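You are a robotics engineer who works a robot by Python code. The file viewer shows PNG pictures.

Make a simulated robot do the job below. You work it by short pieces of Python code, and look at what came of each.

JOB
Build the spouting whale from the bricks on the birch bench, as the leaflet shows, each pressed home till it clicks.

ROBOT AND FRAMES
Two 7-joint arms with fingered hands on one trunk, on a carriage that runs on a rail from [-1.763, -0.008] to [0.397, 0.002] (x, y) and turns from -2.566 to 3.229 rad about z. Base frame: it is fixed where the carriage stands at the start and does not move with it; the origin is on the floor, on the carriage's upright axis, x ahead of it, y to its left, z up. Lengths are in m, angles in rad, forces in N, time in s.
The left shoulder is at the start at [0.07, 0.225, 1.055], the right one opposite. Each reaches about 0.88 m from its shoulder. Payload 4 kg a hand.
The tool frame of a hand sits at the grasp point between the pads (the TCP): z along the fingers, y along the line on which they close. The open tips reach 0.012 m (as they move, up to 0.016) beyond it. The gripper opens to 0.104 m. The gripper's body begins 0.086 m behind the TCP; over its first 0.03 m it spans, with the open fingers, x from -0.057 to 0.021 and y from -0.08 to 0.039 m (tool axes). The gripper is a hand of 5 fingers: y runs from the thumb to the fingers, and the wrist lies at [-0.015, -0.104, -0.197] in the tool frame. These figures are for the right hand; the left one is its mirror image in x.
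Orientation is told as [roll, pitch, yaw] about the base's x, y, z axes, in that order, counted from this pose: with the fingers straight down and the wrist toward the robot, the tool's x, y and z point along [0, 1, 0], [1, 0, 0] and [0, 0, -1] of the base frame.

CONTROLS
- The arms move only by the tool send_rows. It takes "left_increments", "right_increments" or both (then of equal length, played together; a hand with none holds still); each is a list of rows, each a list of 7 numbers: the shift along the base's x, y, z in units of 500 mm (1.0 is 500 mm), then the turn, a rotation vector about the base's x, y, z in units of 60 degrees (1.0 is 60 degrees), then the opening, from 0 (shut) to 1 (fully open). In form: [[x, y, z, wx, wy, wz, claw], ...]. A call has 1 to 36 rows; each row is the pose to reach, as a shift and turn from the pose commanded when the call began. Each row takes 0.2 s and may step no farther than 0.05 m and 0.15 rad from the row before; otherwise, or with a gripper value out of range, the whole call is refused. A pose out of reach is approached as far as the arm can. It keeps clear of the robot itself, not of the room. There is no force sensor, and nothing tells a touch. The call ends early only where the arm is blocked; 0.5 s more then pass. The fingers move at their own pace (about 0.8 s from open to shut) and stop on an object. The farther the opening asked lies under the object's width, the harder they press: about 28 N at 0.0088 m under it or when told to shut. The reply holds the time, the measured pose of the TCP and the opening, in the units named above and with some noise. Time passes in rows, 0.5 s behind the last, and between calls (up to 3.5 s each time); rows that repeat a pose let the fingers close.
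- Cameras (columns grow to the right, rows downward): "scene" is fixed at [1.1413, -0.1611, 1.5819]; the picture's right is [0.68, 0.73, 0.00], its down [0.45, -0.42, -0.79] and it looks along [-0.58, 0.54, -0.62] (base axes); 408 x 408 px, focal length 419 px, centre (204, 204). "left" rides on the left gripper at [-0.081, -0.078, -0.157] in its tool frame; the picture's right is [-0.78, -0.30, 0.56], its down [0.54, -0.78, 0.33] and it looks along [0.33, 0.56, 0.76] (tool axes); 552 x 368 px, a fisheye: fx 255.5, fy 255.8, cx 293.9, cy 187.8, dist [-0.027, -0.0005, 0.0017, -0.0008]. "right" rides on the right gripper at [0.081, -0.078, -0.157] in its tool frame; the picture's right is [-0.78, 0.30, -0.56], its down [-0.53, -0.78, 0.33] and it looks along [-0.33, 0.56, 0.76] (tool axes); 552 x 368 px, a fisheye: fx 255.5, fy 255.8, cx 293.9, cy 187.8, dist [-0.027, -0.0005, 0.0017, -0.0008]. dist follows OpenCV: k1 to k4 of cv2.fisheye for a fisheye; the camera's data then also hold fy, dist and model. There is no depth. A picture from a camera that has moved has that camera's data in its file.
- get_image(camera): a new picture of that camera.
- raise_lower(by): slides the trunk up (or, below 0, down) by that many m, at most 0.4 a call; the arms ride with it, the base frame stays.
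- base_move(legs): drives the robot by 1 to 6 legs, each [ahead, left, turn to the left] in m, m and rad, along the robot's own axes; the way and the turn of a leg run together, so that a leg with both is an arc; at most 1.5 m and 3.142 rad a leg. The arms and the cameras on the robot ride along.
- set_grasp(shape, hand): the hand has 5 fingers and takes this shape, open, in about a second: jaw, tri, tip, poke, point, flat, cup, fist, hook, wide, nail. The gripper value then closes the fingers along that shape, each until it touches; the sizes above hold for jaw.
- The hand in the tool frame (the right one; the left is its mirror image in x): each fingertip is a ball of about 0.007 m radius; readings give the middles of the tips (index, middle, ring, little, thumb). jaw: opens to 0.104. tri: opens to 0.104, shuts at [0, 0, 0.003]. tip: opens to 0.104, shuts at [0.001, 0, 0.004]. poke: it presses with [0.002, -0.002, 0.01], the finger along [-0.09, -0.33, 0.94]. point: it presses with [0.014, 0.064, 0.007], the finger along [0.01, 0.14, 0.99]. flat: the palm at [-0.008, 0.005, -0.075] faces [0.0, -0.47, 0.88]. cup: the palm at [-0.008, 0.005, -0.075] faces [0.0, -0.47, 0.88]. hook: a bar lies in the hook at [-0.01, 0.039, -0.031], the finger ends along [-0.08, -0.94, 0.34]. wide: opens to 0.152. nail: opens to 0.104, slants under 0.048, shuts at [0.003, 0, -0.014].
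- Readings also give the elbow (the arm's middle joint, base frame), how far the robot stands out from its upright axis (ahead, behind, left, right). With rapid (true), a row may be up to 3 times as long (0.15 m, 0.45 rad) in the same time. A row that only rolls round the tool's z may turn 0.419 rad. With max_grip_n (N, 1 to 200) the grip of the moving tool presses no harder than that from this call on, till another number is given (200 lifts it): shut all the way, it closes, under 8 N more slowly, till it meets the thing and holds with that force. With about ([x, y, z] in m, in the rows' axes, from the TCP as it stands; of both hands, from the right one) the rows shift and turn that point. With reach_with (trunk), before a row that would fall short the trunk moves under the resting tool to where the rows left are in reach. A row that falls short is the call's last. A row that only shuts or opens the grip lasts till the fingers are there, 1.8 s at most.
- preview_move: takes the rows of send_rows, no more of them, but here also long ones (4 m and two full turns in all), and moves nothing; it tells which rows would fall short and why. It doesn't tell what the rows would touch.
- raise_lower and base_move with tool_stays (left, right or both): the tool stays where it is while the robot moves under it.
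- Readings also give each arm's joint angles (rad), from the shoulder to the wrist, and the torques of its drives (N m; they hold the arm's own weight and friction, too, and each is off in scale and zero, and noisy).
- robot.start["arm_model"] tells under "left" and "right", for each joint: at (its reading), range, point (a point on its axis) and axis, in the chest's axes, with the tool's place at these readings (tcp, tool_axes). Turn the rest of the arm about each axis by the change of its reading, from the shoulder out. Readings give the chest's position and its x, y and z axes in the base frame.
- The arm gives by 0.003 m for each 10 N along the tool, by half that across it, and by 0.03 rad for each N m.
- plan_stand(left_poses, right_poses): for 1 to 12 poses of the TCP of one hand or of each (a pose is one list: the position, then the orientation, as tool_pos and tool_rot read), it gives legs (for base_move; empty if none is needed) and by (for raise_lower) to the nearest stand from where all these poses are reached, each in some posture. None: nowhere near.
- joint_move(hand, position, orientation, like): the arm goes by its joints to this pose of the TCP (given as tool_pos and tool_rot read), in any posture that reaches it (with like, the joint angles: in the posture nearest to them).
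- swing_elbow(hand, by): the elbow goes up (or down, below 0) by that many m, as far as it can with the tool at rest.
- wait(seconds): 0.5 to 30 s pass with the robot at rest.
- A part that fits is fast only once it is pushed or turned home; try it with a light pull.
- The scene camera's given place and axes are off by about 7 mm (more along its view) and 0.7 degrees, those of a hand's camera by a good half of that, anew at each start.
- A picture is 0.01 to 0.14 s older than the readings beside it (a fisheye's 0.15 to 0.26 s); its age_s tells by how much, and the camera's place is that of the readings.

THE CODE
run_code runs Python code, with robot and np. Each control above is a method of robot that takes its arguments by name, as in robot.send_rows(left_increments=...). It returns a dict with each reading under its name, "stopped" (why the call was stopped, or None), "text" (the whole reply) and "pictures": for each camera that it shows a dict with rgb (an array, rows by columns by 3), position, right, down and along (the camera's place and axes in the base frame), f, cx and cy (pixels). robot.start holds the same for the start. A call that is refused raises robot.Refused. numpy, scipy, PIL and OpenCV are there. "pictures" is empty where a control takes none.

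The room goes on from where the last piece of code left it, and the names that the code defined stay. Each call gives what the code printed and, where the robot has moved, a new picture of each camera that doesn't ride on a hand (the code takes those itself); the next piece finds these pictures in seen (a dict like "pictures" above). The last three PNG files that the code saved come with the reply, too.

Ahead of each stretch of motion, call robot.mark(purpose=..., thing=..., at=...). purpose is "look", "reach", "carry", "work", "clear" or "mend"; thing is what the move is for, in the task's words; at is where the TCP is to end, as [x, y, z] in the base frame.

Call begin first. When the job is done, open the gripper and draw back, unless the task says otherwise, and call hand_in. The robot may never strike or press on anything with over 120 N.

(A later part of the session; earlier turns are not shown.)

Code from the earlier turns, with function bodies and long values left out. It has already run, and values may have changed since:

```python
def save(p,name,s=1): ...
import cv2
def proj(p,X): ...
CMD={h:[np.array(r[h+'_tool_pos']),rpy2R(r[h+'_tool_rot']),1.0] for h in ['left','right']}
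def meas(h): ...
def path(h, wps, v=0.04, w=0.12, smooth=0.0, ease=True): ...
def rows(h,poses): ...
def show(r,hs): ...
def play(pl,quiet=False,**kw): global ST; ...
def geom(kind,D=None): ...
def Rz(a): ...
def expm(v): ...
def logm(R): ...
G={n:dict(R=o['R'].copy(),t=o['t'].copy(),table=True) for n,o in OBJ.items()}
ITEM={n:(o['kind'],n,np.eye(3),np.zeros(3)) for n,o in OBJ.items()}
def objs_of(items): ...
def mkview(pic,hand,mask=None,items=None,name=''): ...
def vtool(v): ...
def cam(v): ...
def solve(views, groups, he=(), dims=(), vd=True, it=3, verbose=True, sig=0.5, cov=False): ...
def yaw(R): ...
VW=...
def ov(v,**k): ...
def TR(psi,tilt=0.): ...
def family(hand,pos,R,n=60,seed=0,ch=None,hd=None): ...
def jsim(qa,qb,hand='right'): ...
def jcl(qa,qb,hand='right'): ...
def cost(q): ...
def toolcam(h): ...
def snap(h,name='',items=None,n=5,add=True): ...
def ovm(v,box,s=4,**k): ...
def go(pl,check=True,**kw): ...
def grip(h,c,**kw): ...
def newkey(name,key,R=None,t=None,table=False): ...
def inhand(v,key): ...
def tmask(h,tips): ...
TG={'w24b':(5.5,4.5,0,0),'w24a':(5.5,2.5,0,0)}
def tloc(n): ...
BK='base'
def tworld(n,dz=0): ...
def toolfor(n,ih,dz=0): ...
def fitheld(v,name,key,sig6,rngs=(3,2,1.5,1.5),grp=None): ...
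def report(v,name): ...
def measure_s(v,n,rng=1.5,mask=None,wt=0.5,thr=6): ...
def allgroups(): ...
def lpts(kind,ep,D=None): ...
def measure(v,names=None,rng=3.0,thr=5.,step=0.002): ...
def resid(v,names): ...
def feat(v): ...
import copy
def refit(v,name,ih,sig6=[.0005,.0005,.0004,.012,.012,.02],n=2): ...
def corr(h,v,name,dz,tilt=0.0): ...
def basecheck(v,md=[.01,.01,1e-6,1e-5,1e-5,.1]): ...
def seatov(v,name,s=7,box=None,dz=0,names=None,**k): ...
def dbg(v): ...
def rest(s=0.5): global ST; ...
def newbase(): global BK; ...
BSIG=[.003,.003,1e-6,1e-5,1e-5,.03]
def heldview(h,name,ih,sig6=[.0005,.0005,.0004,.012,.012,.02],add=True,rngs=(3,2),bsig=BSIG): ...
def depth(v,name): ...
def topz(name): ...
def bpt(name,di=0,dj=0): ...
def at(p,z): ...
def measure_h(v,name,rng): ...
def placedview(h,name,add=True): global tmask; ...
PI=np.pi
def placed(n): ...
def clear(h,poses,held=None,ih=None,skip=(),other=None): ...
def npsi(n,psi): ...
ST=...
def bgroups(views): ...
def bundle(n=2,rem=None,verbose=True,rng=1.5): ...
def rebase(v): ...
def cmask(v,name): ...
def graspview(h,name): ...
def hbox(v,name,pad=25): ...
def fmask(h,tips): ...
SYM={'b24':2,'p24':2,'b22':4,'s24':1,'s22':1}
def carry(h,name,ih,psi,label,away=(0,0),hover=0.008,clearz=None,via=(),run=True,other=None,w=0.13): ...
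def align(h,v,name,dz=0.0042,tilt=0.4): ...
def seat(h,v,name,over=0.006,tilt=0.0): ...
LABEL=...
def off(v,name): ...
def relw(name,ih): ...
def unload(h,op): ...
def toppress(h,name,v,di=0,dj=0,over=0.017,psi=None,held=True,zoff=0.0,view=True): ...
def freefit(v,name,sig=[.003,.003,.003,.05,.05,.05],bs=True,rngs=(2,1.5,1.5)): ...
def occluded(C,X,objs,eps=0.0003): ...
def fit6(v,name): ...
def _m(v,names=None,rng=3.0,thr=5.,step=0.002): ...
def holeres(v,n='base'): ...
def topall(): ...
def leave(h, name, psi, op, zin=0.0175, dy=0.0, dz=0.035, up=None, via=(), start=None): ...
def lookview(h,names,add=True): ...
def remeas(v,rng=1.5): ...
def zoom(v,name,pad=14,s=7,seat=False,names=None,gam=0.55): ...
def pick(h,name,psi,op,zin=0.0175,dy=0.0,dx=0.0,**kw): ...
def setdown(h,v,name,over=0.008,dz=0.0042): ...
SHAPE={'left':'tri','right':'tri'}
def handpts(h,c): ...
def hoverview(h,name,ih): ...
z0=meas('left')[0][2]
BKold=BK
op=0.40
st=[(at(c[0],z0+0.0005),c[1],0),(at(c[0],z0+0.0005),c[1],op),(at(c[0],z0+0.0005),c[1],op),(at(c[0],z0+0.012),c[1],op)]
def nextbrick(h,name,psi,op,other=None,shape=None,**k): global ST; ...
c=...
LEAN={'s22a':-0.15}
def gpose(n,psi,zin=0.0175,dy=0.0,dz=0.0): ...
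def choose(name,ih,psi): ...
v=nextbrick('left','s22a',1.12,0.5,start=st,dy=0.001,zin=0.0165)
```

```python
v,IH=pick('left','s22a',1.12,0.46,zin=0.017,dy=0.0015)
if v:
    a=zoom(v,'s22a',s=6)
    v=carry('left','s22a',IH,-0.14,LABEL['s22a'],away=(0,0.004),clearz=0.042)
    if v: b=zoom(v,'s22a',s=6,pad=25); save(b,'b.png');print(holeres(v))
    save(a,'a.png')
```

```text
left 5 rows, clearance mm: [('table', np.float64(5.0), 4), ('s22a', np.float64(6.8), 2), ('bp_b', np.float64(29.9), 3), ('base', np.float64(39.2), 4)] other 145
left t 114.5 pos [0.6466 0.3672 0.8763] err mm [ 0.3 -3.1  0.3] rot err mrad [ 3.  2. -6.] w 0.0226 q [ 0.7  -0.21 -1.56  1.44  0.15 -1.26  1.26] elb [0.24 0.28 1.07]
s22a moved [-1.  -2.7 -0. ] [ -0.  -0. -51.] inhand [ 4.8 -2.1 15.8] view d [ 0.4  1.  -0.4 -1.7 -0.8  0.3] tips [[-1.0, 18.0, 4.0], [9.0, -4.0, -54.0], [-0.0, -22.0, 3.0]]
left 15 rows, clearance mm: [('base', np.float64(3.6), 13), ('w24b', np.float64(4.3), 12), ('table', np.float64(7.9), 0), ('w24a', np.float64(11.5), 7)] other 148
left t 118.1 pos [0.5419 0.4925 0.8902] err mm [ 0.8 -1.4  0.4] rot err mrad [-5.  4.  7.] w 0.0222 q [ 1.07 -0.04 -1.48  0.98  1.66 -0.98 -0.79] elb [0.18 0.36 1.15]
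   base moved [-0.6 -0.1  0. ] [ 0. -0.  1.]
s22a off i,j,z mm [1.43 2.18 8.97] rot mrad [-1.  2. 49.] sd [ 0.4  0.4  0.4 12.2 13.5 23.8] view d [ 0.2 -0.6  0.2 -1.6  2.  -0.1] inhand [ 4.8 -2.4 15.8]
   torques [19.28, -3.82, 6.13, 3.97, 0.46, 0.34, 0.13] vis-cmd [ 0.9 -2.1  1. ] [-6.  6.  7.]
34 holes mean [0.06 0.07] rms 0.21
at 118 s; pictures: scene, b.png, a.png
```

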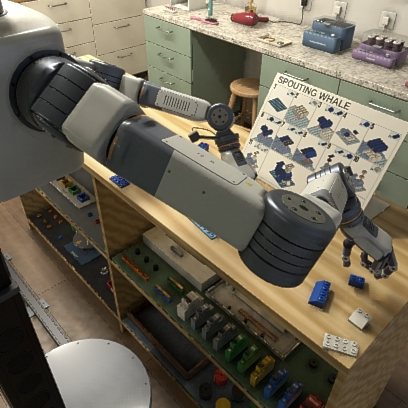

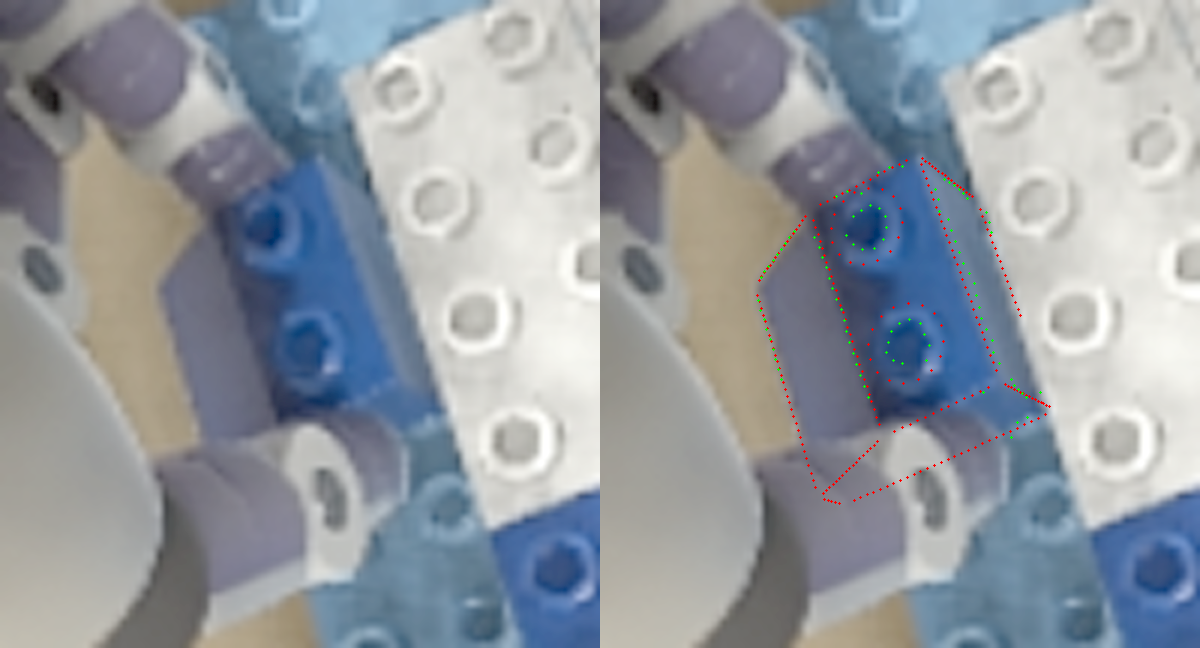

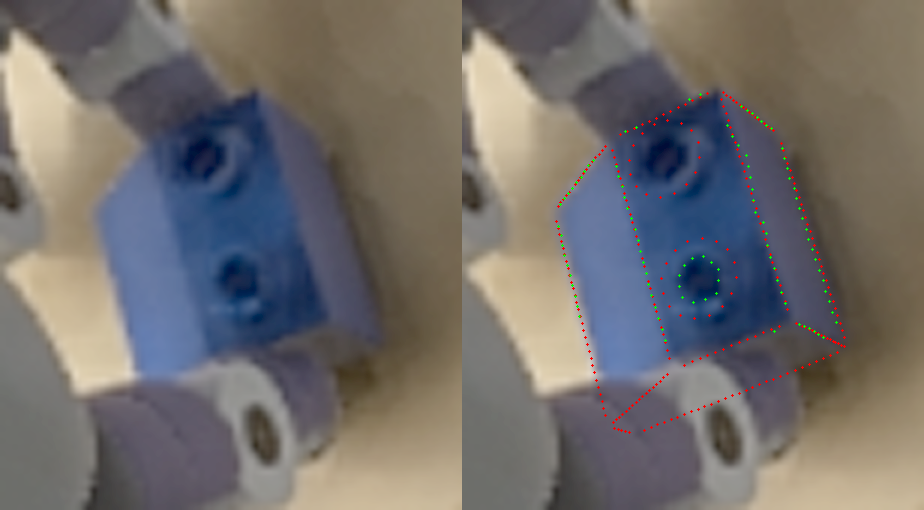

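```python
refit(v,'s22a',inhand(v,v['key']),[.001,.001,.0004,.03,.03,.1],2)
v,ok=setdown('left',v,'s22a',over=0.0105)
print(ok,ST['left_fingertips'])
save(zoom(v,'s22a',seat=True,names=['s22a','w24b'],pad=20,s=6),'a.png')
```

```text
s22a off i,j,z mm [1.39 2.2  9.01] rot mrad [10. -5. 52.] sd [ 0.3  0.3  0.4 14.4 17.3 17.6] view d [ 0.2 -0.6  0.2 -1.5  2.  -0.1] inhand [ 4.9 -2.5 15.7]
s22a off i,j,z mm [-0.15  0.46  4.08] rot mrad [10. -6. -5.] sd [ 0.5  0.3  0.4 11.6 13.3 22.9] view d [ 0.1 -0.5 -0.3 -1.9  1.9 -1.7] inhand [ 4.8 -2.5 15.8]
   torques [19.14, -4.0, 5.93, 3.85, 0.52, 0.28, 0.1] vis-cmd [-0.2  0.3 -0.1] [ 4. -3. -6.]
left t 121.4 pos [0.5413 0.4913 0.8808] err mm [1.  1.6 9.5] rot err mrad [-1. -3.  6.] w 0.0234 q [ 1.05 -0.08 -1.47  0.9   1.68 -1.01 -0.89] elb [0.2  0.36 1.15]
   base moved [-0.1  0.5  0. ] [ 0. -0.  3.]
s22a off i,j,z mm [ 0.89  0.67 -1.02] rot mrad [ 17. -12.   1.] sd [ 0.7  0.6  1.3 19.2 22.4 23.1] view d [ 0.2  0.4  0.5 -0.5  1.3  0.5] inhand [ 4.8 -2.8 16.5]
   torques [9.89, -2.86, 0.31, 1.43, -0.75, 0.22, -0.22] vis-cmd [ 1.1  1.3 10.2] [ 0. -2.  7.]
   depth: centre 0.60 corners {(16, 16): 1.1, (16, -16): 0.2, (-16, 16): 1.0, (-16, -16): 0.1} sd [ 0.4  8.1 15. ]
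True [[-0.0007, 0.0164, 0.0037], [0.0074, -0.0012, -0.0592], [0.026, -0.0038, -0.0657], [0.0369, -0.0047, -0.0705], [-0.0012, -0.0225, 0.0024]]
at 121 s; pictures: scene, a.png
```

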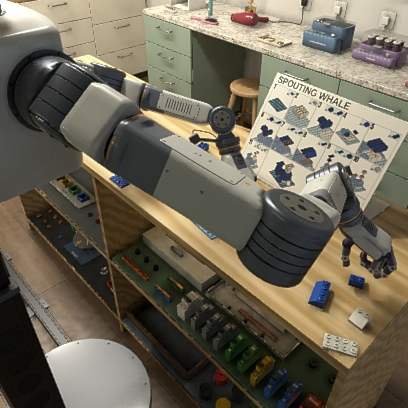

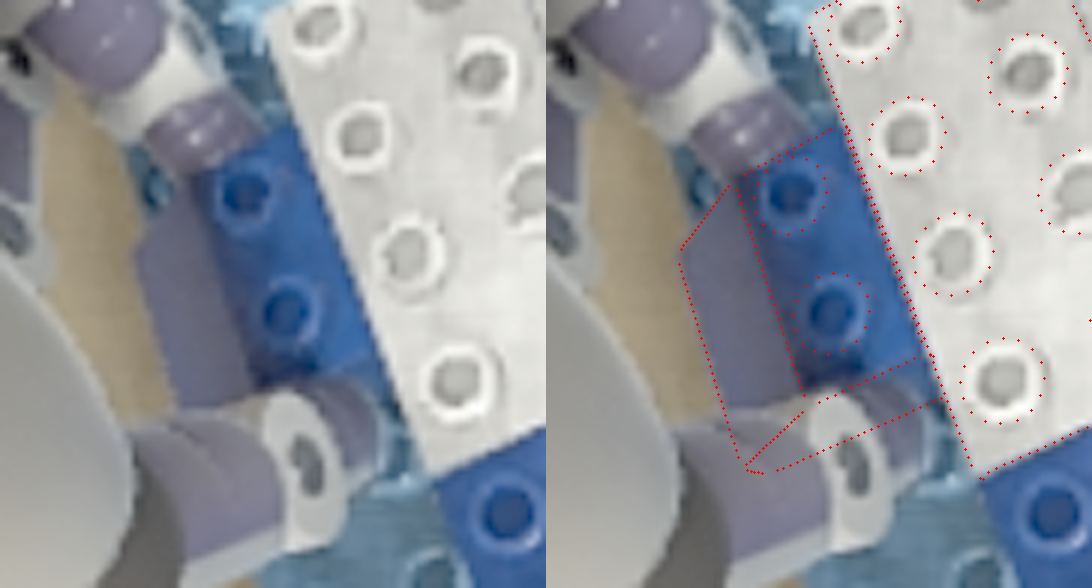

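```python
def release(h,v,name,up=0.012):
    op=relw(name,inhand(v,v['key'])); st=unload(h,op); p=st[-1]; placed(name)
    return st+[p,(p[0]+[0,0,up],p[1],op)]
st=release('left',v,'s22a')
vl=nextbrick('left','b24b',0.03,0.8,start=st,shape='tri')
if vl:
    for n in ['s22a','b22b','b24a']: freefit(vl,n,[.0002,.0002,.003,.05,.05,.003])
    robot.mark(purpose="reach",thing=LABEL['s22b'],at=list(gpose('s22b',npsi('s22b',0.41))[0]))
    ST=robot.set_grasp(shape='tip',hand='right');CMD['right'][2]=1.0;SHAPE['right']='tip'
    v=lookview('right',['s22b'])
    p,R=gpose('s22b',npsi('s22b',0.41),0.017,0.0015); q=bpt('s22b')+[0,0,0.017]
    pl=path('right',[(p,R,0.5),(p+[0,0,0.05],R,0),(q+[0,0,0.04],TR(3.0),0),(q-[0,0,0.01],TR(3.0),0)],v=0.045,w=0.14)
    print(len(pl),robot.preview_move(right_increments=rows('right',pl))['text'][:330])
    save(vl['pic'],'k.png',2)
```

```text
left 9 rows, clearance mm: [('s22a', np.float64(3.1), 0), ('w24b', np.float64(5.2), 0), ('b24a', np.float64(6.9), 0), ('base', np.float64(14.8), 0)] other 207
[[-0.0096, 0.0571, 0.004], [0.0093, 0.0524, 0.0042], [0.0248, -0.0069, -0.0556], [0.0358, -0.0087, -0.0623], [-0.0004, -0.0591, 0.0027]]
left t 125.9 pos [0.3504 0.4235 0.9136] err mm [-1.7  0.6  2. ] rot err mrad [-2. -2.  4.] w 0.0981 q [ 1.04  0.65 -1.55  1.83  1.39 -0.81 -0.5 ] elb [-0.04  0.3   1.17]
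view d [ 0.3 -0.3 -0.4 -0.7 -0.2 -0.2] base moved [ 0.5 -0.2] -2 {'b24b': ([0.2, -0.1], 2)}
   s22a off [-0.02  0.   -0.34] rot [-3. -7. -0.] sd [ 0.2  0.2  1.2 37.4 45.1  3. ]
   b22b off [-0.    0.01  0.  ] rot [-0.  0. -0.] sd [ 0.2  0.2  3.  50.  50.   3. ]
   b24a off [ 0.02 -0.11  0.13] rot [ 3. -8.  0.] sd [ 0.2  0.2  0.4 13.8 18.2  3. ]
view d [ 0.2 -1.  -0.5 -0.3 -0.4  0.1] base moved [0. 0.] 0 {'s22b': ([-0.1, 0.1], -3)}
23 every row is in reach
right fingertips at the last pose, as now bent (base frame): [[0.469, 0.406, 0.87], [0.53, 0.406, 0.919], [0.536, 0.421, 0.928], [0.539, 0.432, 0.934], [0.585, 0.389, 0.871]]
at 127 s; pictures: scene, k.png
```

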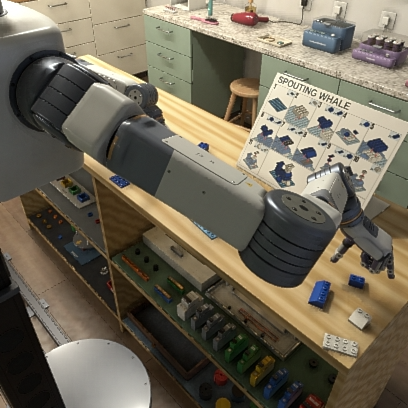

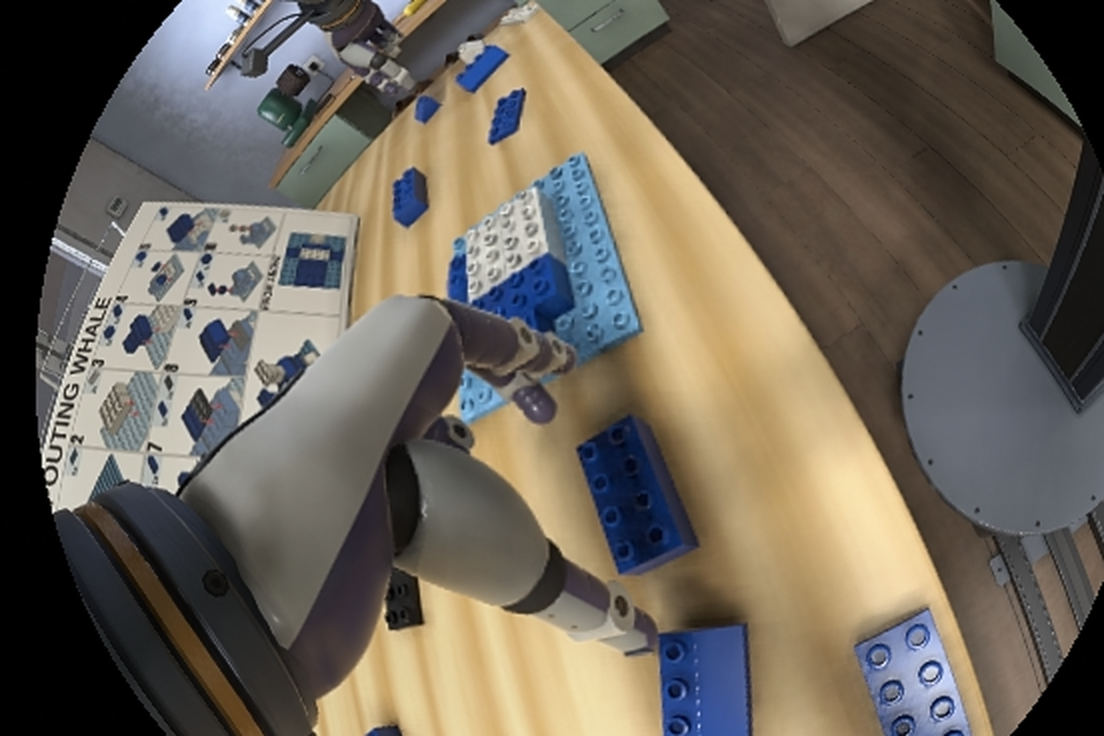

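```python
def untwist(v,name,ih,k=0.85):
    a=yaw(G[v['key']]['R']@G[name]['R'].T); Rt=vtool(v)[1]
    return ih[0],Rt.T@Rz(-k*a)@Rt@ih[1]
v,IH=pick('right','s22b',0.41,0.46,zin=0.017,dy=0.001)
if v:
    a=zoom(v,'s22b',s=6); IH=untwist(v,'s22b',IH)
    v=carry('right','s22b',IH,3.0,LABEL['s22b'],away=(0,-0.004),clearz=0.042,w=0.14)
    if v:
        b=zoom(v,'s22b',s=6,pad=25); save(b,'b.png');print(holeres(v))
        for n in ['s22a','b22b','b24a']: freefit(v,n,[.0002,.0002,.003,.05,.05,.003])
    save(a,'a.png')
```

```text
right 6 rows, clearance mm: [('table', np.float64(5.0), 5), ('s22b', np.float64(6.8), 3), ('s24c', np.float64(36.1), 1), ('ws', np.float64(48.9), 5)] other 367
right t 130.2 pos [0.9072 0.5204 0.8754] err mm [-2.2 -0.5 -0.7] rot err mrad [1. 3. 1.] w 0.0244 q [ 0.64  1.18 -1.09  1.55  0.55 -1.25  1.8 ] elb [0.91 0.19 1.2 ]
s22b moved [-0.1 -1.   0. ] [-0. -0. 79.] inhand [-1.4  0.6 16.7] view d [-0.3  0.   0.4 -0.1 -0.1  0.1] tips [[1.0, 20.0, 3.0], [-8.0, -4.0, -53.0], [-1.0, -20.0, 2.0]]
right 25 rows, clearance mm: [('base', np.float64(3.6), 23), ('w24a', np.float64(4.3), 21), ('table', np.float64(8.1), 0), ('b24a', np.float64(16.9), 23)] other 66
right t 135.9 pos [0.5282 0.3919 0.8907] err mm [0.4 0.  0.6] rot err mrad [ 1. -0. -4.] w 0.0245 q [ 0.84  1.05 -1.45  2.01  1.37 -0.7  -0.59] elb [0.89 0.23 1.19]
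   base moved [-0.4  0.3  0. ] [ 0. -0.  2.]
s22b off i,j,z mm [ 0.25 -5.51  7.73] rot mrad [ 0.  2. 18.] sd [ 0.5  0.5  0.4 14.3 14.7 22.2] view d [-0.5 -0.2 -0.7 -0.2  2.  -1.2] inhand [-0.8  0.5 16.6]
   torques [10.76, 7.23, 5.47, 3.37, 0.31, 0.46, 0.05] vis-cmd [-0.2 -0.6 -0.3] [ 0.  2. -5.]
17 holes mean [-0.01 -0.04] rms 0.33
   s22a off [-0.02  0.19  0.32] rot [0. 1. 1.] sd [ 0.2  0.2  2.7 49.8 48.9  3. ]
   b22b off [-0.05  0.16 -0.  ] rot [-0. -0.  1.] sd [ 0.2  0.2  3.  50.  50.   3. ]
   b24a off [-0.04  0.17 -0.04] rot [1. 2. 1.] sd [ 0.2  0.2  2.2 35.6 48.6  3. ]
at 136 s; pictures: scene, b.png, a.png
```

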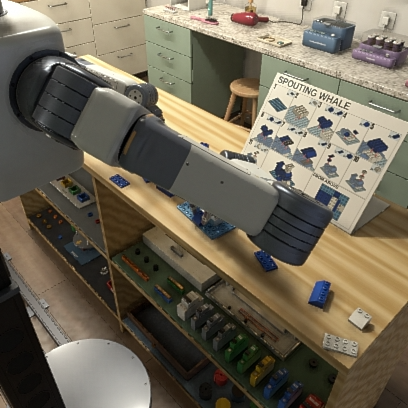

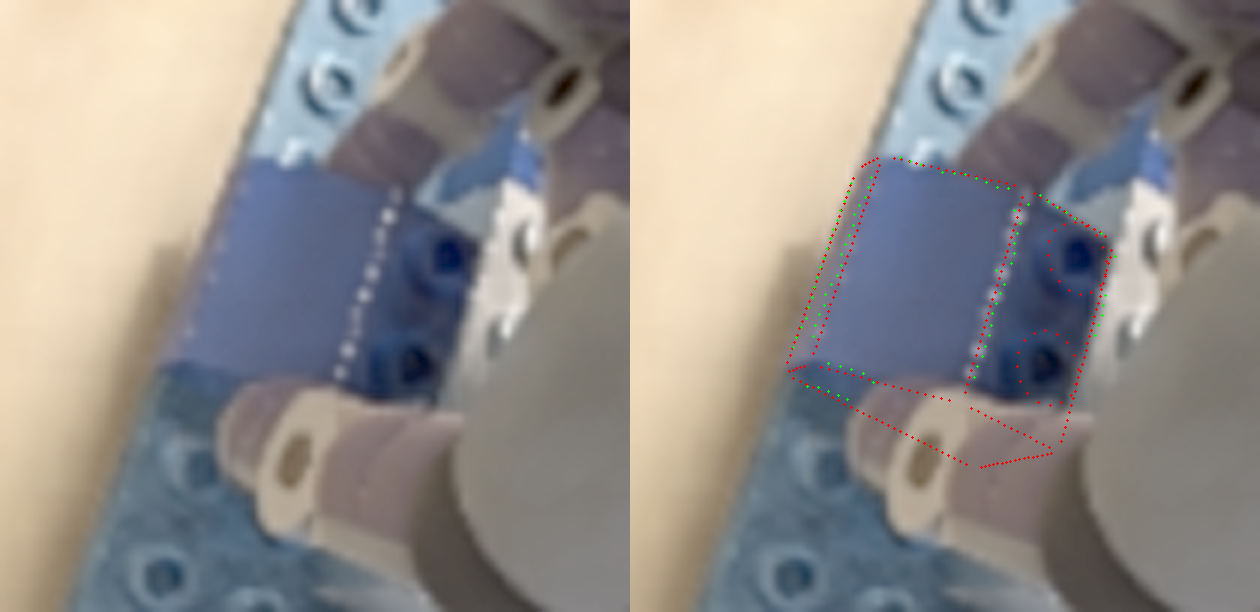

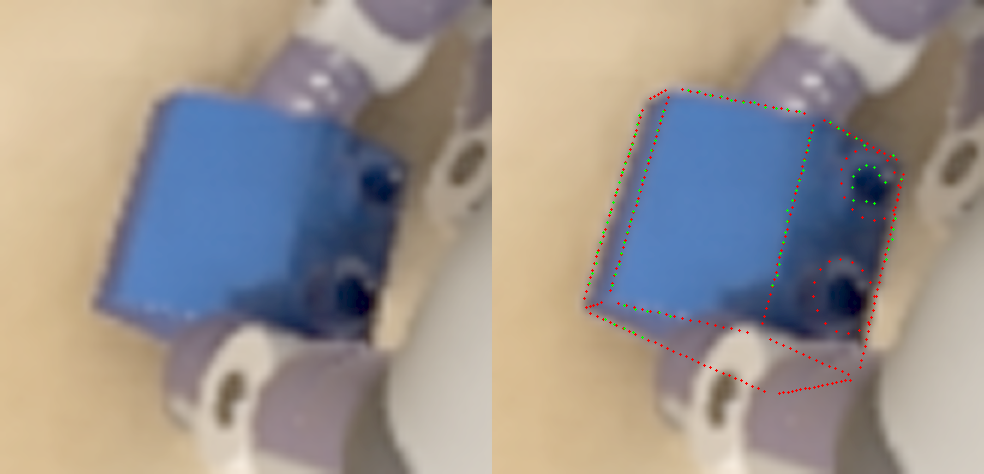

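```python
v,ok=setdown('right',v,'s22b',over=0.0105)
print(ok,ST['right_fingertips'])
save(zoom(v,'s22b',seat=True,names=['s22b','w24a','base'],pad=20,s=6),'a.png')
```

```text
base moved [0.1 1.3 0. ] [-0.  0.  4.]
s22b off i,j,z mm [ 0.62 -0.86  7.52] rot mrad [ -6. -53. -23.] sd [ 0.6  0.5  0.4 14.  14.5 26.4] view d [-0.3 -0.1 -0.4  2.  -2.3 -1.9] inhand [ 1.5 -2.4 12.2]
   torques [8.58, 6.44, 4.42, 2.08, 0.12, 0.49, -0.06] vis-cmd [1.2 0.4 3.3] [ 8. -2.  3.]
   base moved [-0.4 -0.2  0. ] [ 0.  0. -1.]
s22b off i,j,z mm [ 0.18 -0.62  6.92] rot mrad [ -6. -35. -19.] sd [ 0.6  0.5  0.4 13.8 14.4 23.6] view d [-0.4  0.4  0.2  0.4  2.1 -0.7] inhand [ 1.6 -2.2 12.1]
   torques [7.36, 5.16, 2.42, 1.19, -0.13, 0.13, -0.09] vis-cmd [-0.2 -0.7  2.7] [-1. -2. -3.]
right t 140.2 pos [0.5246 0.4012 0.8794] err mm [-1.5  0.9 12.1] rot err mrad [ 7.  4. -1.] w 0.0283 q [ 0.83  1.03 -1.46  1.92  1.54 -0.63 -0.84] elb [0.88 0.24 1.18]
s22b off i,j,z mm [-3.46  0.23  3.75] rot mrad [  1. -11.  -7.] sd [ 0.7  0.7  1.1 25.1 25.6 21. ] view d [-0.5 -0.4 -0.3 -0.4  1.6 -0.9] inhand [ 1.3 -1.5  9.9]
   torques [0.19, 5.31, -4.22, -4.75, -1.89, -0.89, -0.48] vis-cmd [-2.6  0.4 11.9] [ 7.  5. -1.]
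   depth: centre 4.28 corners {(-16, -16): 4.4, (-16, 16): 4.3, (16, -16): 4.2, (16, 16): 4.1} sd [ 0.9 32.3 39. ]
False [[0.0013, 0.0176, 0.003], [-0.0078, -0.0025, -0.0585], [-0.0253, -0.0037, -0.0662], [-0.0369, -0.0041, -0.0709], [0.0022, -0.021, 0.0019]]
at 140 s; pictures: scene, a.png
```

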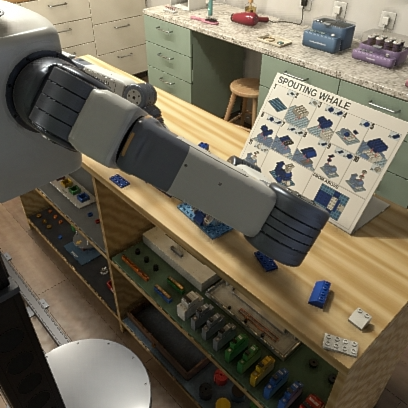

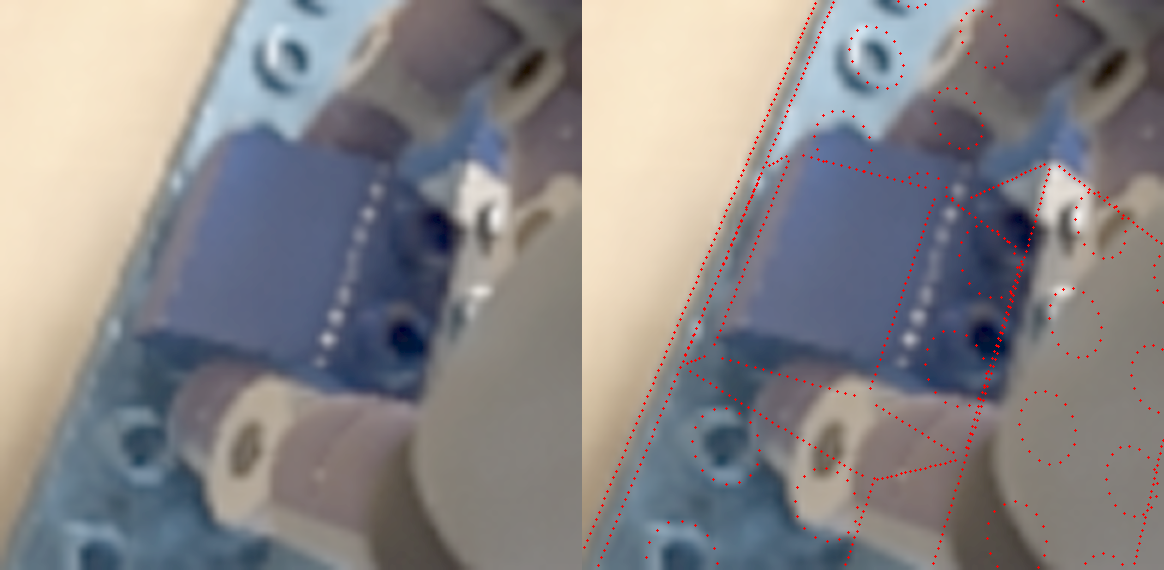

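```python
us=VW[-4:]
ims=[]
for u in us:
    b=[230,170,350,290]; a=cv2.resize(u['pic']['rgb'][b[1]:b[3],b[0]:b[2]],None,fx=5,fy=5,interpolation=cv2.INTER_CUBIC); ims.append((255*(a/255.)**0.6).astype(np.uint8)); print(u['name'],u['tips'][[0,4]],u['w'])
save(np.vstack([np.hstack(ims[:2]),np.hstack(ims[2:])]),'a.png')
ul=snap('left',add=False); ul['bk']=BK
for rng in (3,2,1.5): measure(ul,[n for n in ul['items'] if n!='s22b'],rng=rng); solve([ul],{},verbose=False)
b=[230,70,330,170];a=cv2.resize(ul['pic']['rgb'][b[1]:b[3],b[0]:b[2]],None,fx=7,fy=7,interpolation=cv2.INTER_CUBIC)
save(np.hstack([(255*(a/255.)**0.6).astype(np.uint8),seatov(ul,'s22b',box=b,s=7,gam=0.6,names=['s22b','w24a'])]),'b.png')
save(us[-1]['pic'],'k.png',2)
```

```text
r135.9 [[ 0.0012  0.0198  0.0034]
 [ 0.0005 -0.0207  0.0025]] 0.0245
r137.2 [[ 0.0012  0.0198  0.0034]
 [ 0.001  -0.0194  0.0014]] 0.0244
r138.2 [[ 0.0012  0.0198  0.0034]
 [ 0.002  -0.0194  0.0017]] 0.0248
r140.2 [[ 0.0013  0.0176  0.003 ]
 [ 0.0022 -0.021   0.0019]] 0.0283
at 140 s; pictures: a.png, b.png, k.png
```

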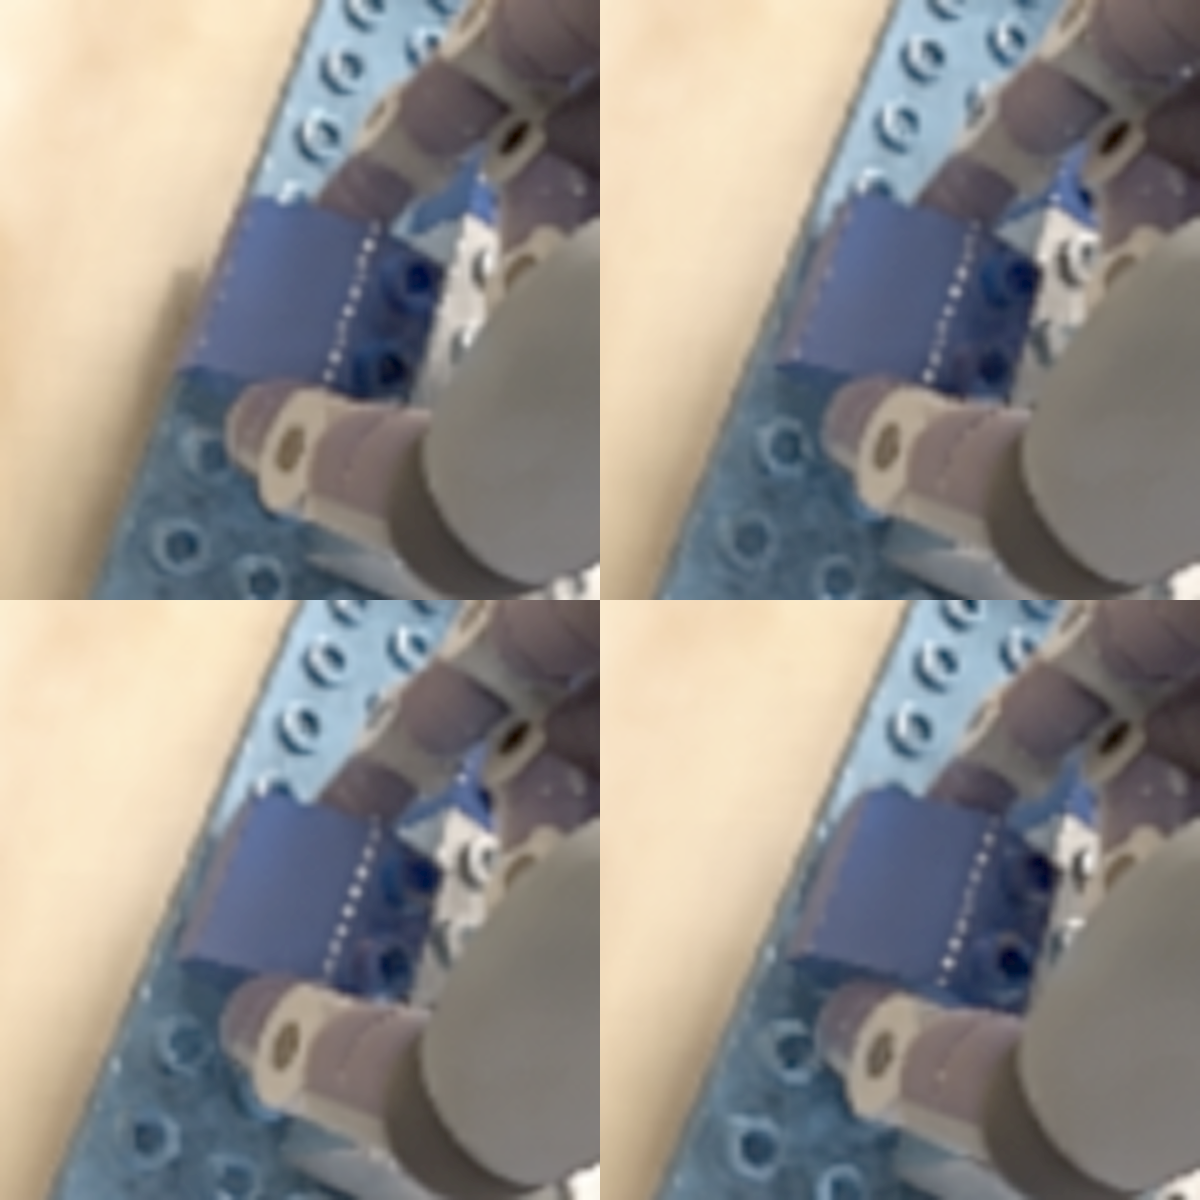

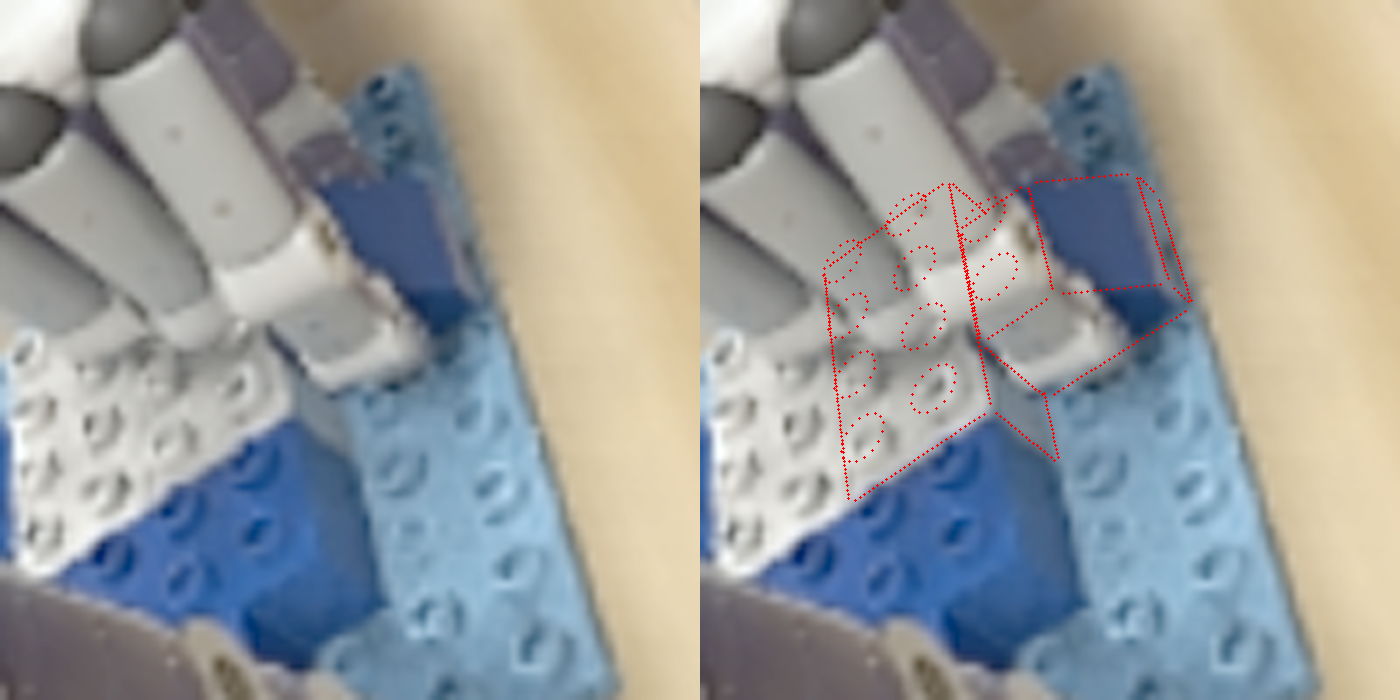

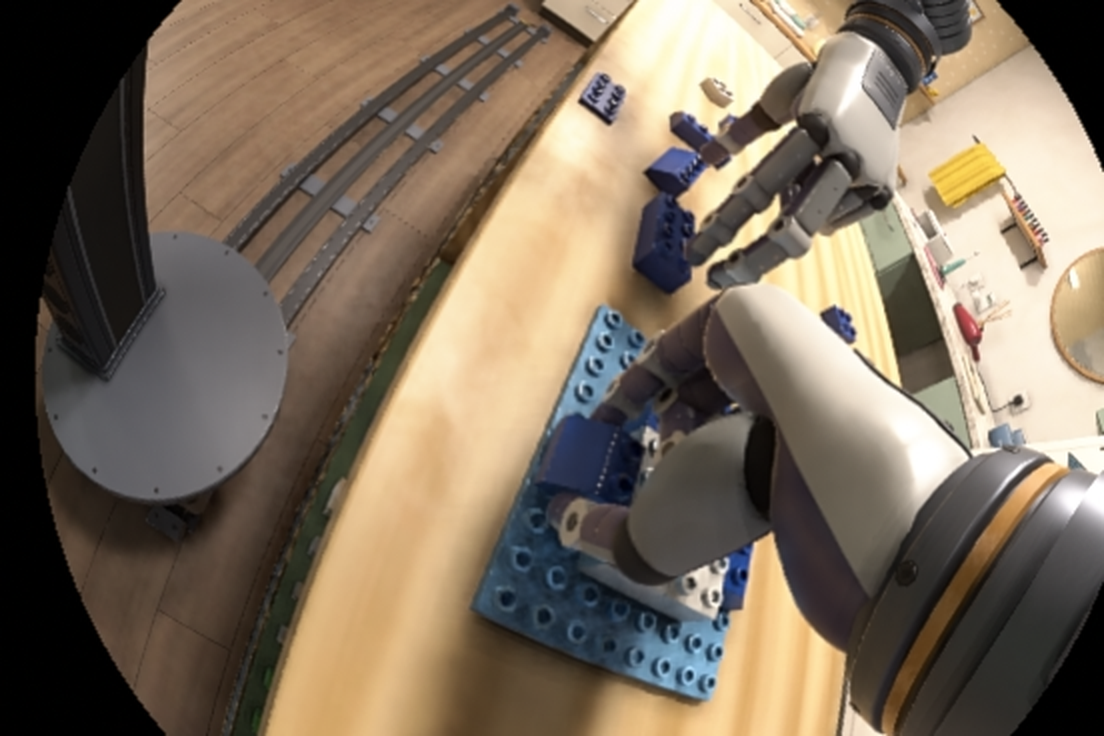

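```python
_ff=freefit
def freefit(v,name,*a,**k):
    sv=copy.deepcopy(G[v['key']]) if v.get('key') else None; ms=list(v['meas'])
    r=_ff(v,name,*a,**k)
    if sv: G[v['key']]=sv
    v['meas']=ms; return r
c=CMD['right'];z0=meas('right')[0][2]
robot.mark(purpose="mend",thing=LABEL['s22b'],at=list(at(c[0],z0+0.005)))
p1=at(c[0],z0+0.005)+G[BK]['R']@np.array([0.0015,-0.0015,0])
play({'right':[(at(c[0],z0-0.005),c[1],0),(at(c[0],z0+0.002),c[1],0),(p1,c[1],0)]},quiet=True);rest();show(ST,['right'])
ih=(IH[0]+[0.0005,0,-0.002],IH[1])
v=heldview('right','s22b',ih,sig6=[.002,.002,.002,.05,.05,.08],rngs=(4,3,2));report(v,'s22b');dbg(v)
def side(v,name,sig6,rngs=(3,2,1.5,1.5)):
    oh='left' if v['hand']=='right' else 'right'
    u=snap(oh,add=False); u['sig']=(0.0012,0.002); u['bk']=BK; u['items']=dict(v['items'])
    pt,Rt=vtool(v); H=handpts(v['hand'],0.25 if ITEM[name][0][1:]=='22' else 0.55); 
    for rng in (3,2):
        measure(u,[n for n in u['items'] if n!=name],rng=rng); solve([u],{},sig=rng/2,verbose=False)
    c=cam(u); X=pt+H[:,:3]@Rt.T; m=u['mask'].copy()
    for a,b in [(0,1),(1,2),(2,3),(4,5),(5,6),(6,7),(8,9),(9,10),(10,11),(3,16),(11,16),(14,16),(15,16),(16,18),(18,17)]:
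        ua,ub=proj(c,X[a]),proj(c,X[b]); r=max(H[a,3],H[b,3])/np.linalg.norm(X[a]-c['position'])*256+1
        cv2.line(m,tuple(np.round(ua).astype(int)),tuple(np.round(ub).astype(int)),0,int(2*r))
    u['mask']=m
    for rng in rngs:
        remeas(u,rng); remeas(v,rng); v['sd']=solve([u,v],{v['key']:sig6,BK:BSIG},sig=max(.5,rng/2),verbose=False)[v['key']]
    report(v,name); return u
u=side(v,'s22b',[.003,.003,.003,.1,.1,.1])
save(zoom(v,'s22b',s=7),'a.png');save(zoom(u,'s22b',s=10,names=['s22b','w24a']),'b.png')
```

```text
right t 141.6 pos [0.5265 0.399  0.8806] err mm [-1.   0.4 -3.8] rot err mrad [-1.  7.  4.] w 0.0259 q [ 0.83  1.04 -1.46  1.94  1.55 -0.64 -0.84] elb [0.89 0.23 1.19]
s22b off i,j,z mm [-5.03  0.96  1.52] rot mrad [13. 69. 31.] sd [ 1.   0.9  1.2 31.5 37.6 25. ] view d [-0.9  0.1 -0.1 -0.6  0.3 -1.1] inhand [-1.1  1.4 14. ]
   torques [8.3, 7.57, 3.54, 1.86, 0.11, -0.37, 0.01] vis-cmd [-2.3  0.2 -3.6] [-1.  7.  1.]
s22b off i,j,z mm [-4.9   0.85  1.68] rot mrad [10. 66. 29.] sd [ 1.3  1.   1.5 38.  50.9 27. ] view d [-0.8  0.1 -0.1 -0.7  0.2 -1.1] inhand [-1.   1.3 13.8]
at 142 s; pictures: scene, a.png, b.png
```

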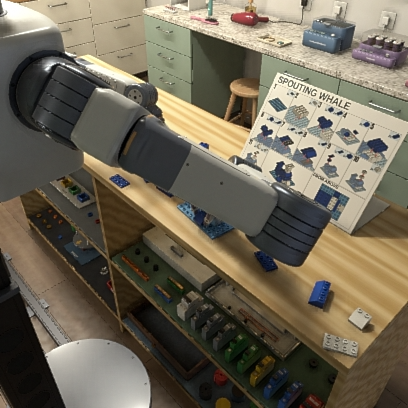

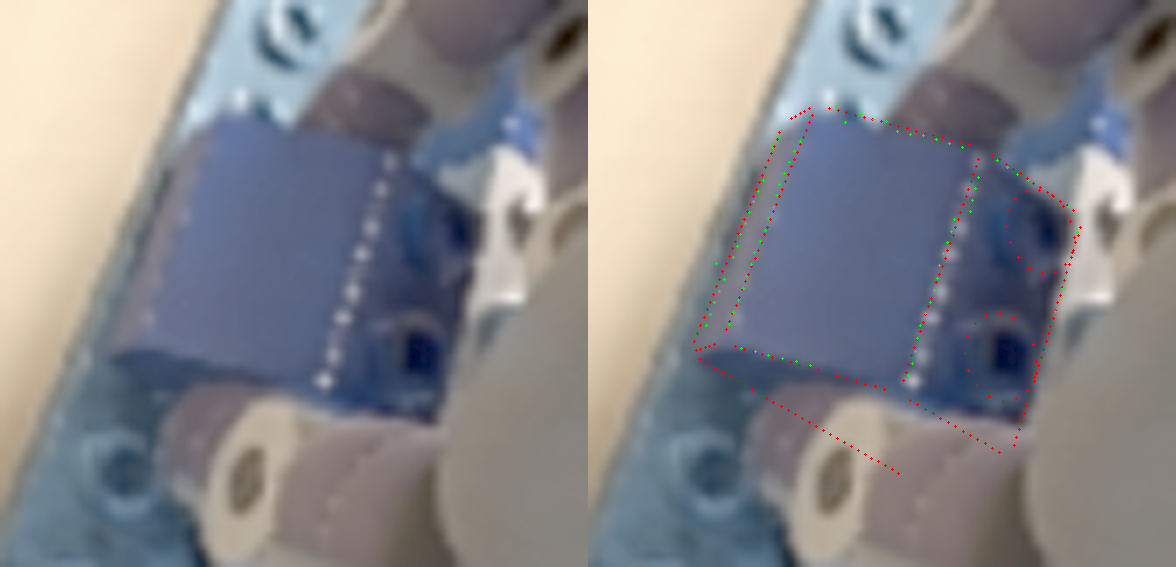

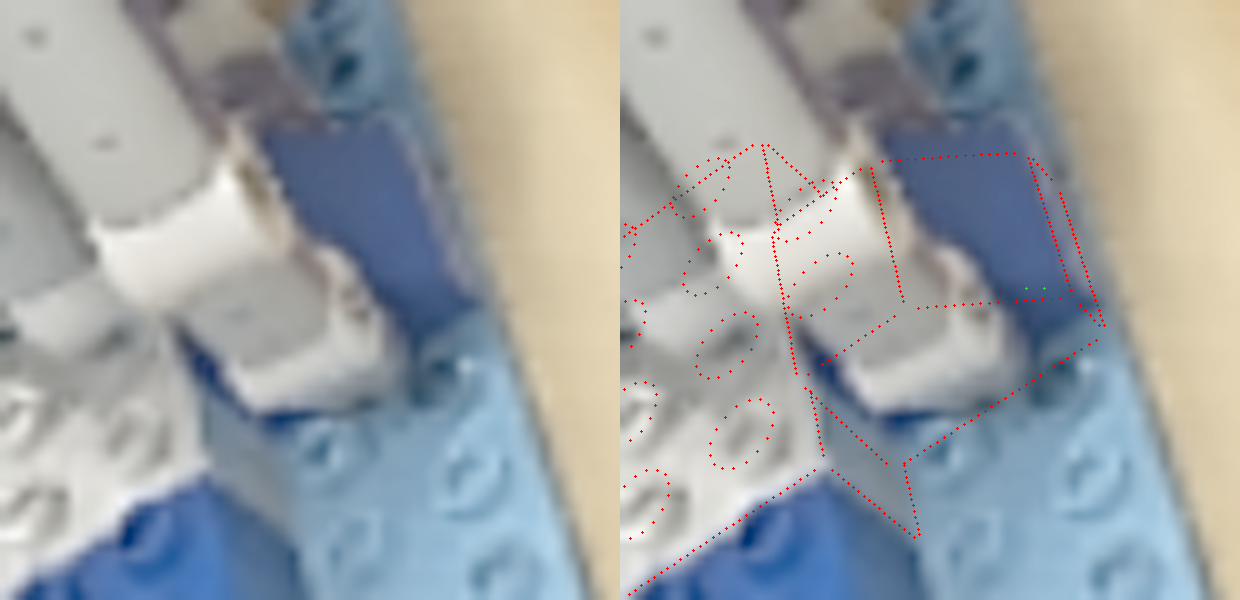

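```python
c=CMD['right']; CMD['right']=[c[0]-[0.001,-0.0003,0.006],expm([-0.007,0.004,0])@c[1],0]; c=CMD['right']
p1=c[0]+[0,0,0.0055]+G[BK]['R']@np.array([0.002,-0.001,0])
play({'right':[(c[0]+[0,0,0.005],c[1],0),(p1,c[1],0)]},quiet=True);rest();show(ST,['right'])
ih=(np.array([0.0003,-0.0005,0.0115]),IH[1])
v=heldview('right','s22b',ih,sig6=[.002,.002,.001,.05,.05,.08],rngs=(4,3,2));report(v,'s22b');dbg(v)
def side(v,name,sig6,rngs=(4,3,2,1.5,1.5),shrink=0.75):
    oh='left' if v['hand']=='right' else 'right'
    u=snap(oh,add=False); u['sig']=(0.0012,0.002); u['bk']=BK; u['items']=dict(v['items'])
    pt,Rt=vtool(v); H=handpts(v['hand'],0.25 if ITEM[name][0][1:]=='22' else 0.55)
    for rng in (3,2):
        measure(u,[n for n in u['items'] if n!=name],rng=rng); solve([u],{},sig=rng/2,verbose=False)
    c=cam(u); X=pt+H[:,:3]@Rt.T; m=u['mask'].copy(); dc=np.linalg.norm(G[v['key']]['t']-c['position'])
    for a,b in [(0,1),(1,2),(2,3),(4,5),(5,6),(6,7),(8,9),(9,10),(10,11),(3,16),(11,16),(14,16),(15,16),(16,18),(18,17)]:
        if min(np.linalg.norm(X[a]-c['position']),np.linalg.norm(X[b]-c['position']))>dc-0.005: continue
        ua,ub=proj(c,X[a]),proj(c,X[b]); r=max(H[a,3],H[b,3])/np.linalg.norm(X[a]-c['position'])*256+1
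        cv2.line(m,tuple(np.round(ua).astype(int)),tuple(np.round(ub).astype(int)),0,int(2*r))
    u['mask']=m
    for rng in rngs:
        remeas(u,rng); remeas(v,rng); v['sd']=solve([u,v],{v['key']:sig6,BK:BSIG},sig=max(.5,rng/2),verbose=False)[v['key']]
    report(v,name); return u
u=side(v,'s22b',[.003,.003,.003,.1,.1,.1])
save(zoom(v,'s22b',s=7),'a.png');save(zoom(u,'s22b',s=10,names=['s22b','w24a']),'b.png')
```

```text
right t 142.9 pos [0.5291 0.3975 0.8844] err mm [ 0.7 -0.2  0.5] rot err mrad [ 3. -2.  2.] w 0.0256 q [ 0.83  1.05 -1.45  1.95  1.55 -0.65 -0.84] elb [0.89 0.23 1.19]
   base moved [ 0.8 -1.2  0. ] [ 0. -0.  3.]
s22b off i,j,z mm [-0.49 -0.71  7.14] rot mrad [18. 66. 48.] sd [ 0.9  0.7  0.9 31.4 45.6 30.1] view d [-1.  -0.4 -0.1 -1.   1.4 -0.9] inhand [ 0.2 -0.7 11.9]
   torques [10.5, 6.38, 5.34, 3.04, 0.41, 0.34, 0.05] vis-cmd [-0.1 -0.6  0.6] [2. 0. 1.]
s22b off i,j,z mm [-0.71 -0.77  6.73] rot mrad [-25.  28.  36.] sd [ 1.   0.7  1.  44.2 59.9 32.6] view d [-0.9 -0.5 -0.2 -0.9  1.7 -1.1] inhand [ 0.3 -0.6 12.3]
at 143 s; pictures: scene, a.png, b.png
```

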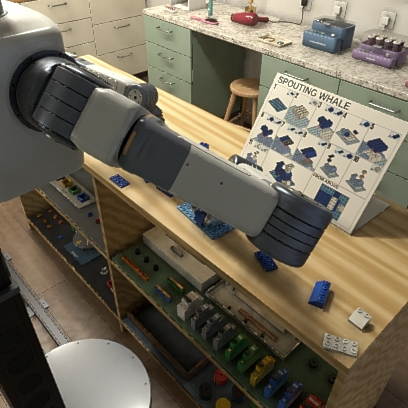

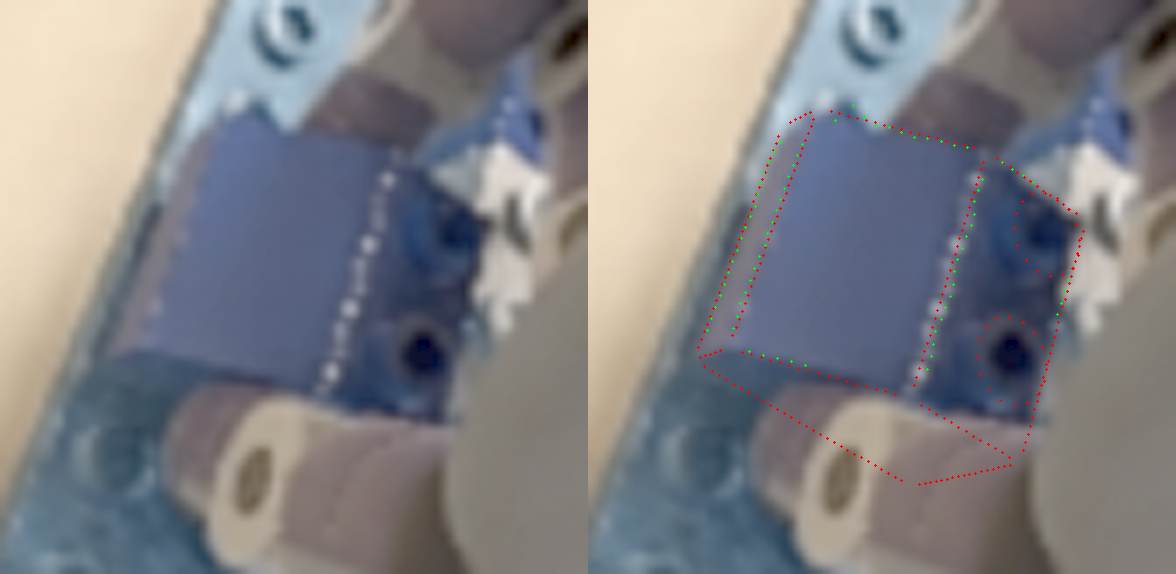

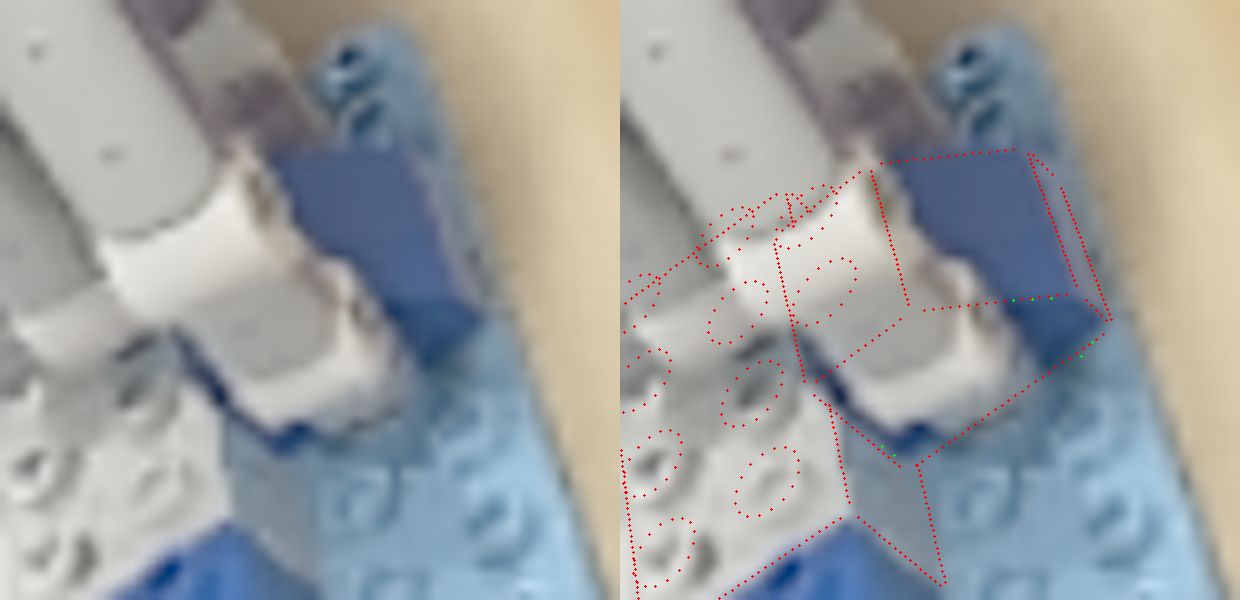

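```python
def hoverview(h,name,ih):
    v=heldview(h,name,ih,sig6=[.001,.001,.0004,.015,.015,.08]); report(v,name); dbg(v)
    if abs((vtool(v)[0]-v['cmd'][0])[2])<0.0025: rebase(v)
    else: print('   (loaded? not rebased)')
    return v
rebase(v); ih=inhand(v,v['key'])
p1,R1_=corr('right',v,'s22b',0.0,0.4)
play({'right':[(p1+[0,0,d],R1_,0) for d in (0.0055,0.0035,0.0015,0.0)]},quiet=True);rest();show(ST,['right'])
v=heldview('right','s22b',ih,sig6=[.001,.001,.001,.04,.04,.08]);report(v,'s22b');dbg(v)
u=side(v,'s22b',[.002,.002,.002,.05,.05,.1])
save(zoom(v,'s22b',s=7),'a.png');save(zoom(u,'s22b',s=10,names=['s22b','w24a']),'b.png')
```

```text
right t 144.5 pos [0.5285 0.3989 0.8815] err mm [-0.5  1.4  3.8] rot err mrad [ 8. -2.  3.] w 0.0258 q [ 0.83  1.05 -1.46  1.96  1.48 -0.62 -0.76] elb [0.89 0.23 1.19]
s22b off i,j,z mm [-1.27  0.76  4.24] rot mrad [-8.  3. 10.] sd [ 0.7  0.6  0.8 29.7 31.8 27.2] view d [-0.2 -0.1  0.7 -0.3  1.5 -1.1] inhand [ 0.7 -0.4 12.4]
   torques [8.11, 6.67, 3.17, 0.43, -0.26, 0.07, -0.06] vis-cmd [-1.1  1.5  4.4] [ 7. -1.  2.]
s22b off i,j,z mm [-1.62  0.88  3.76] rot mrad [ 4. 12. -0.] sd [ 0.7  0.6  0.8 33.6 37.8 26.7] view d [-0.2 -0.2  0.7 -0.4  1.5 -1.2] inhand [ 0.6 -0.1 12.9]
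at 144 s; pictures: scene, a.png, b.png
```

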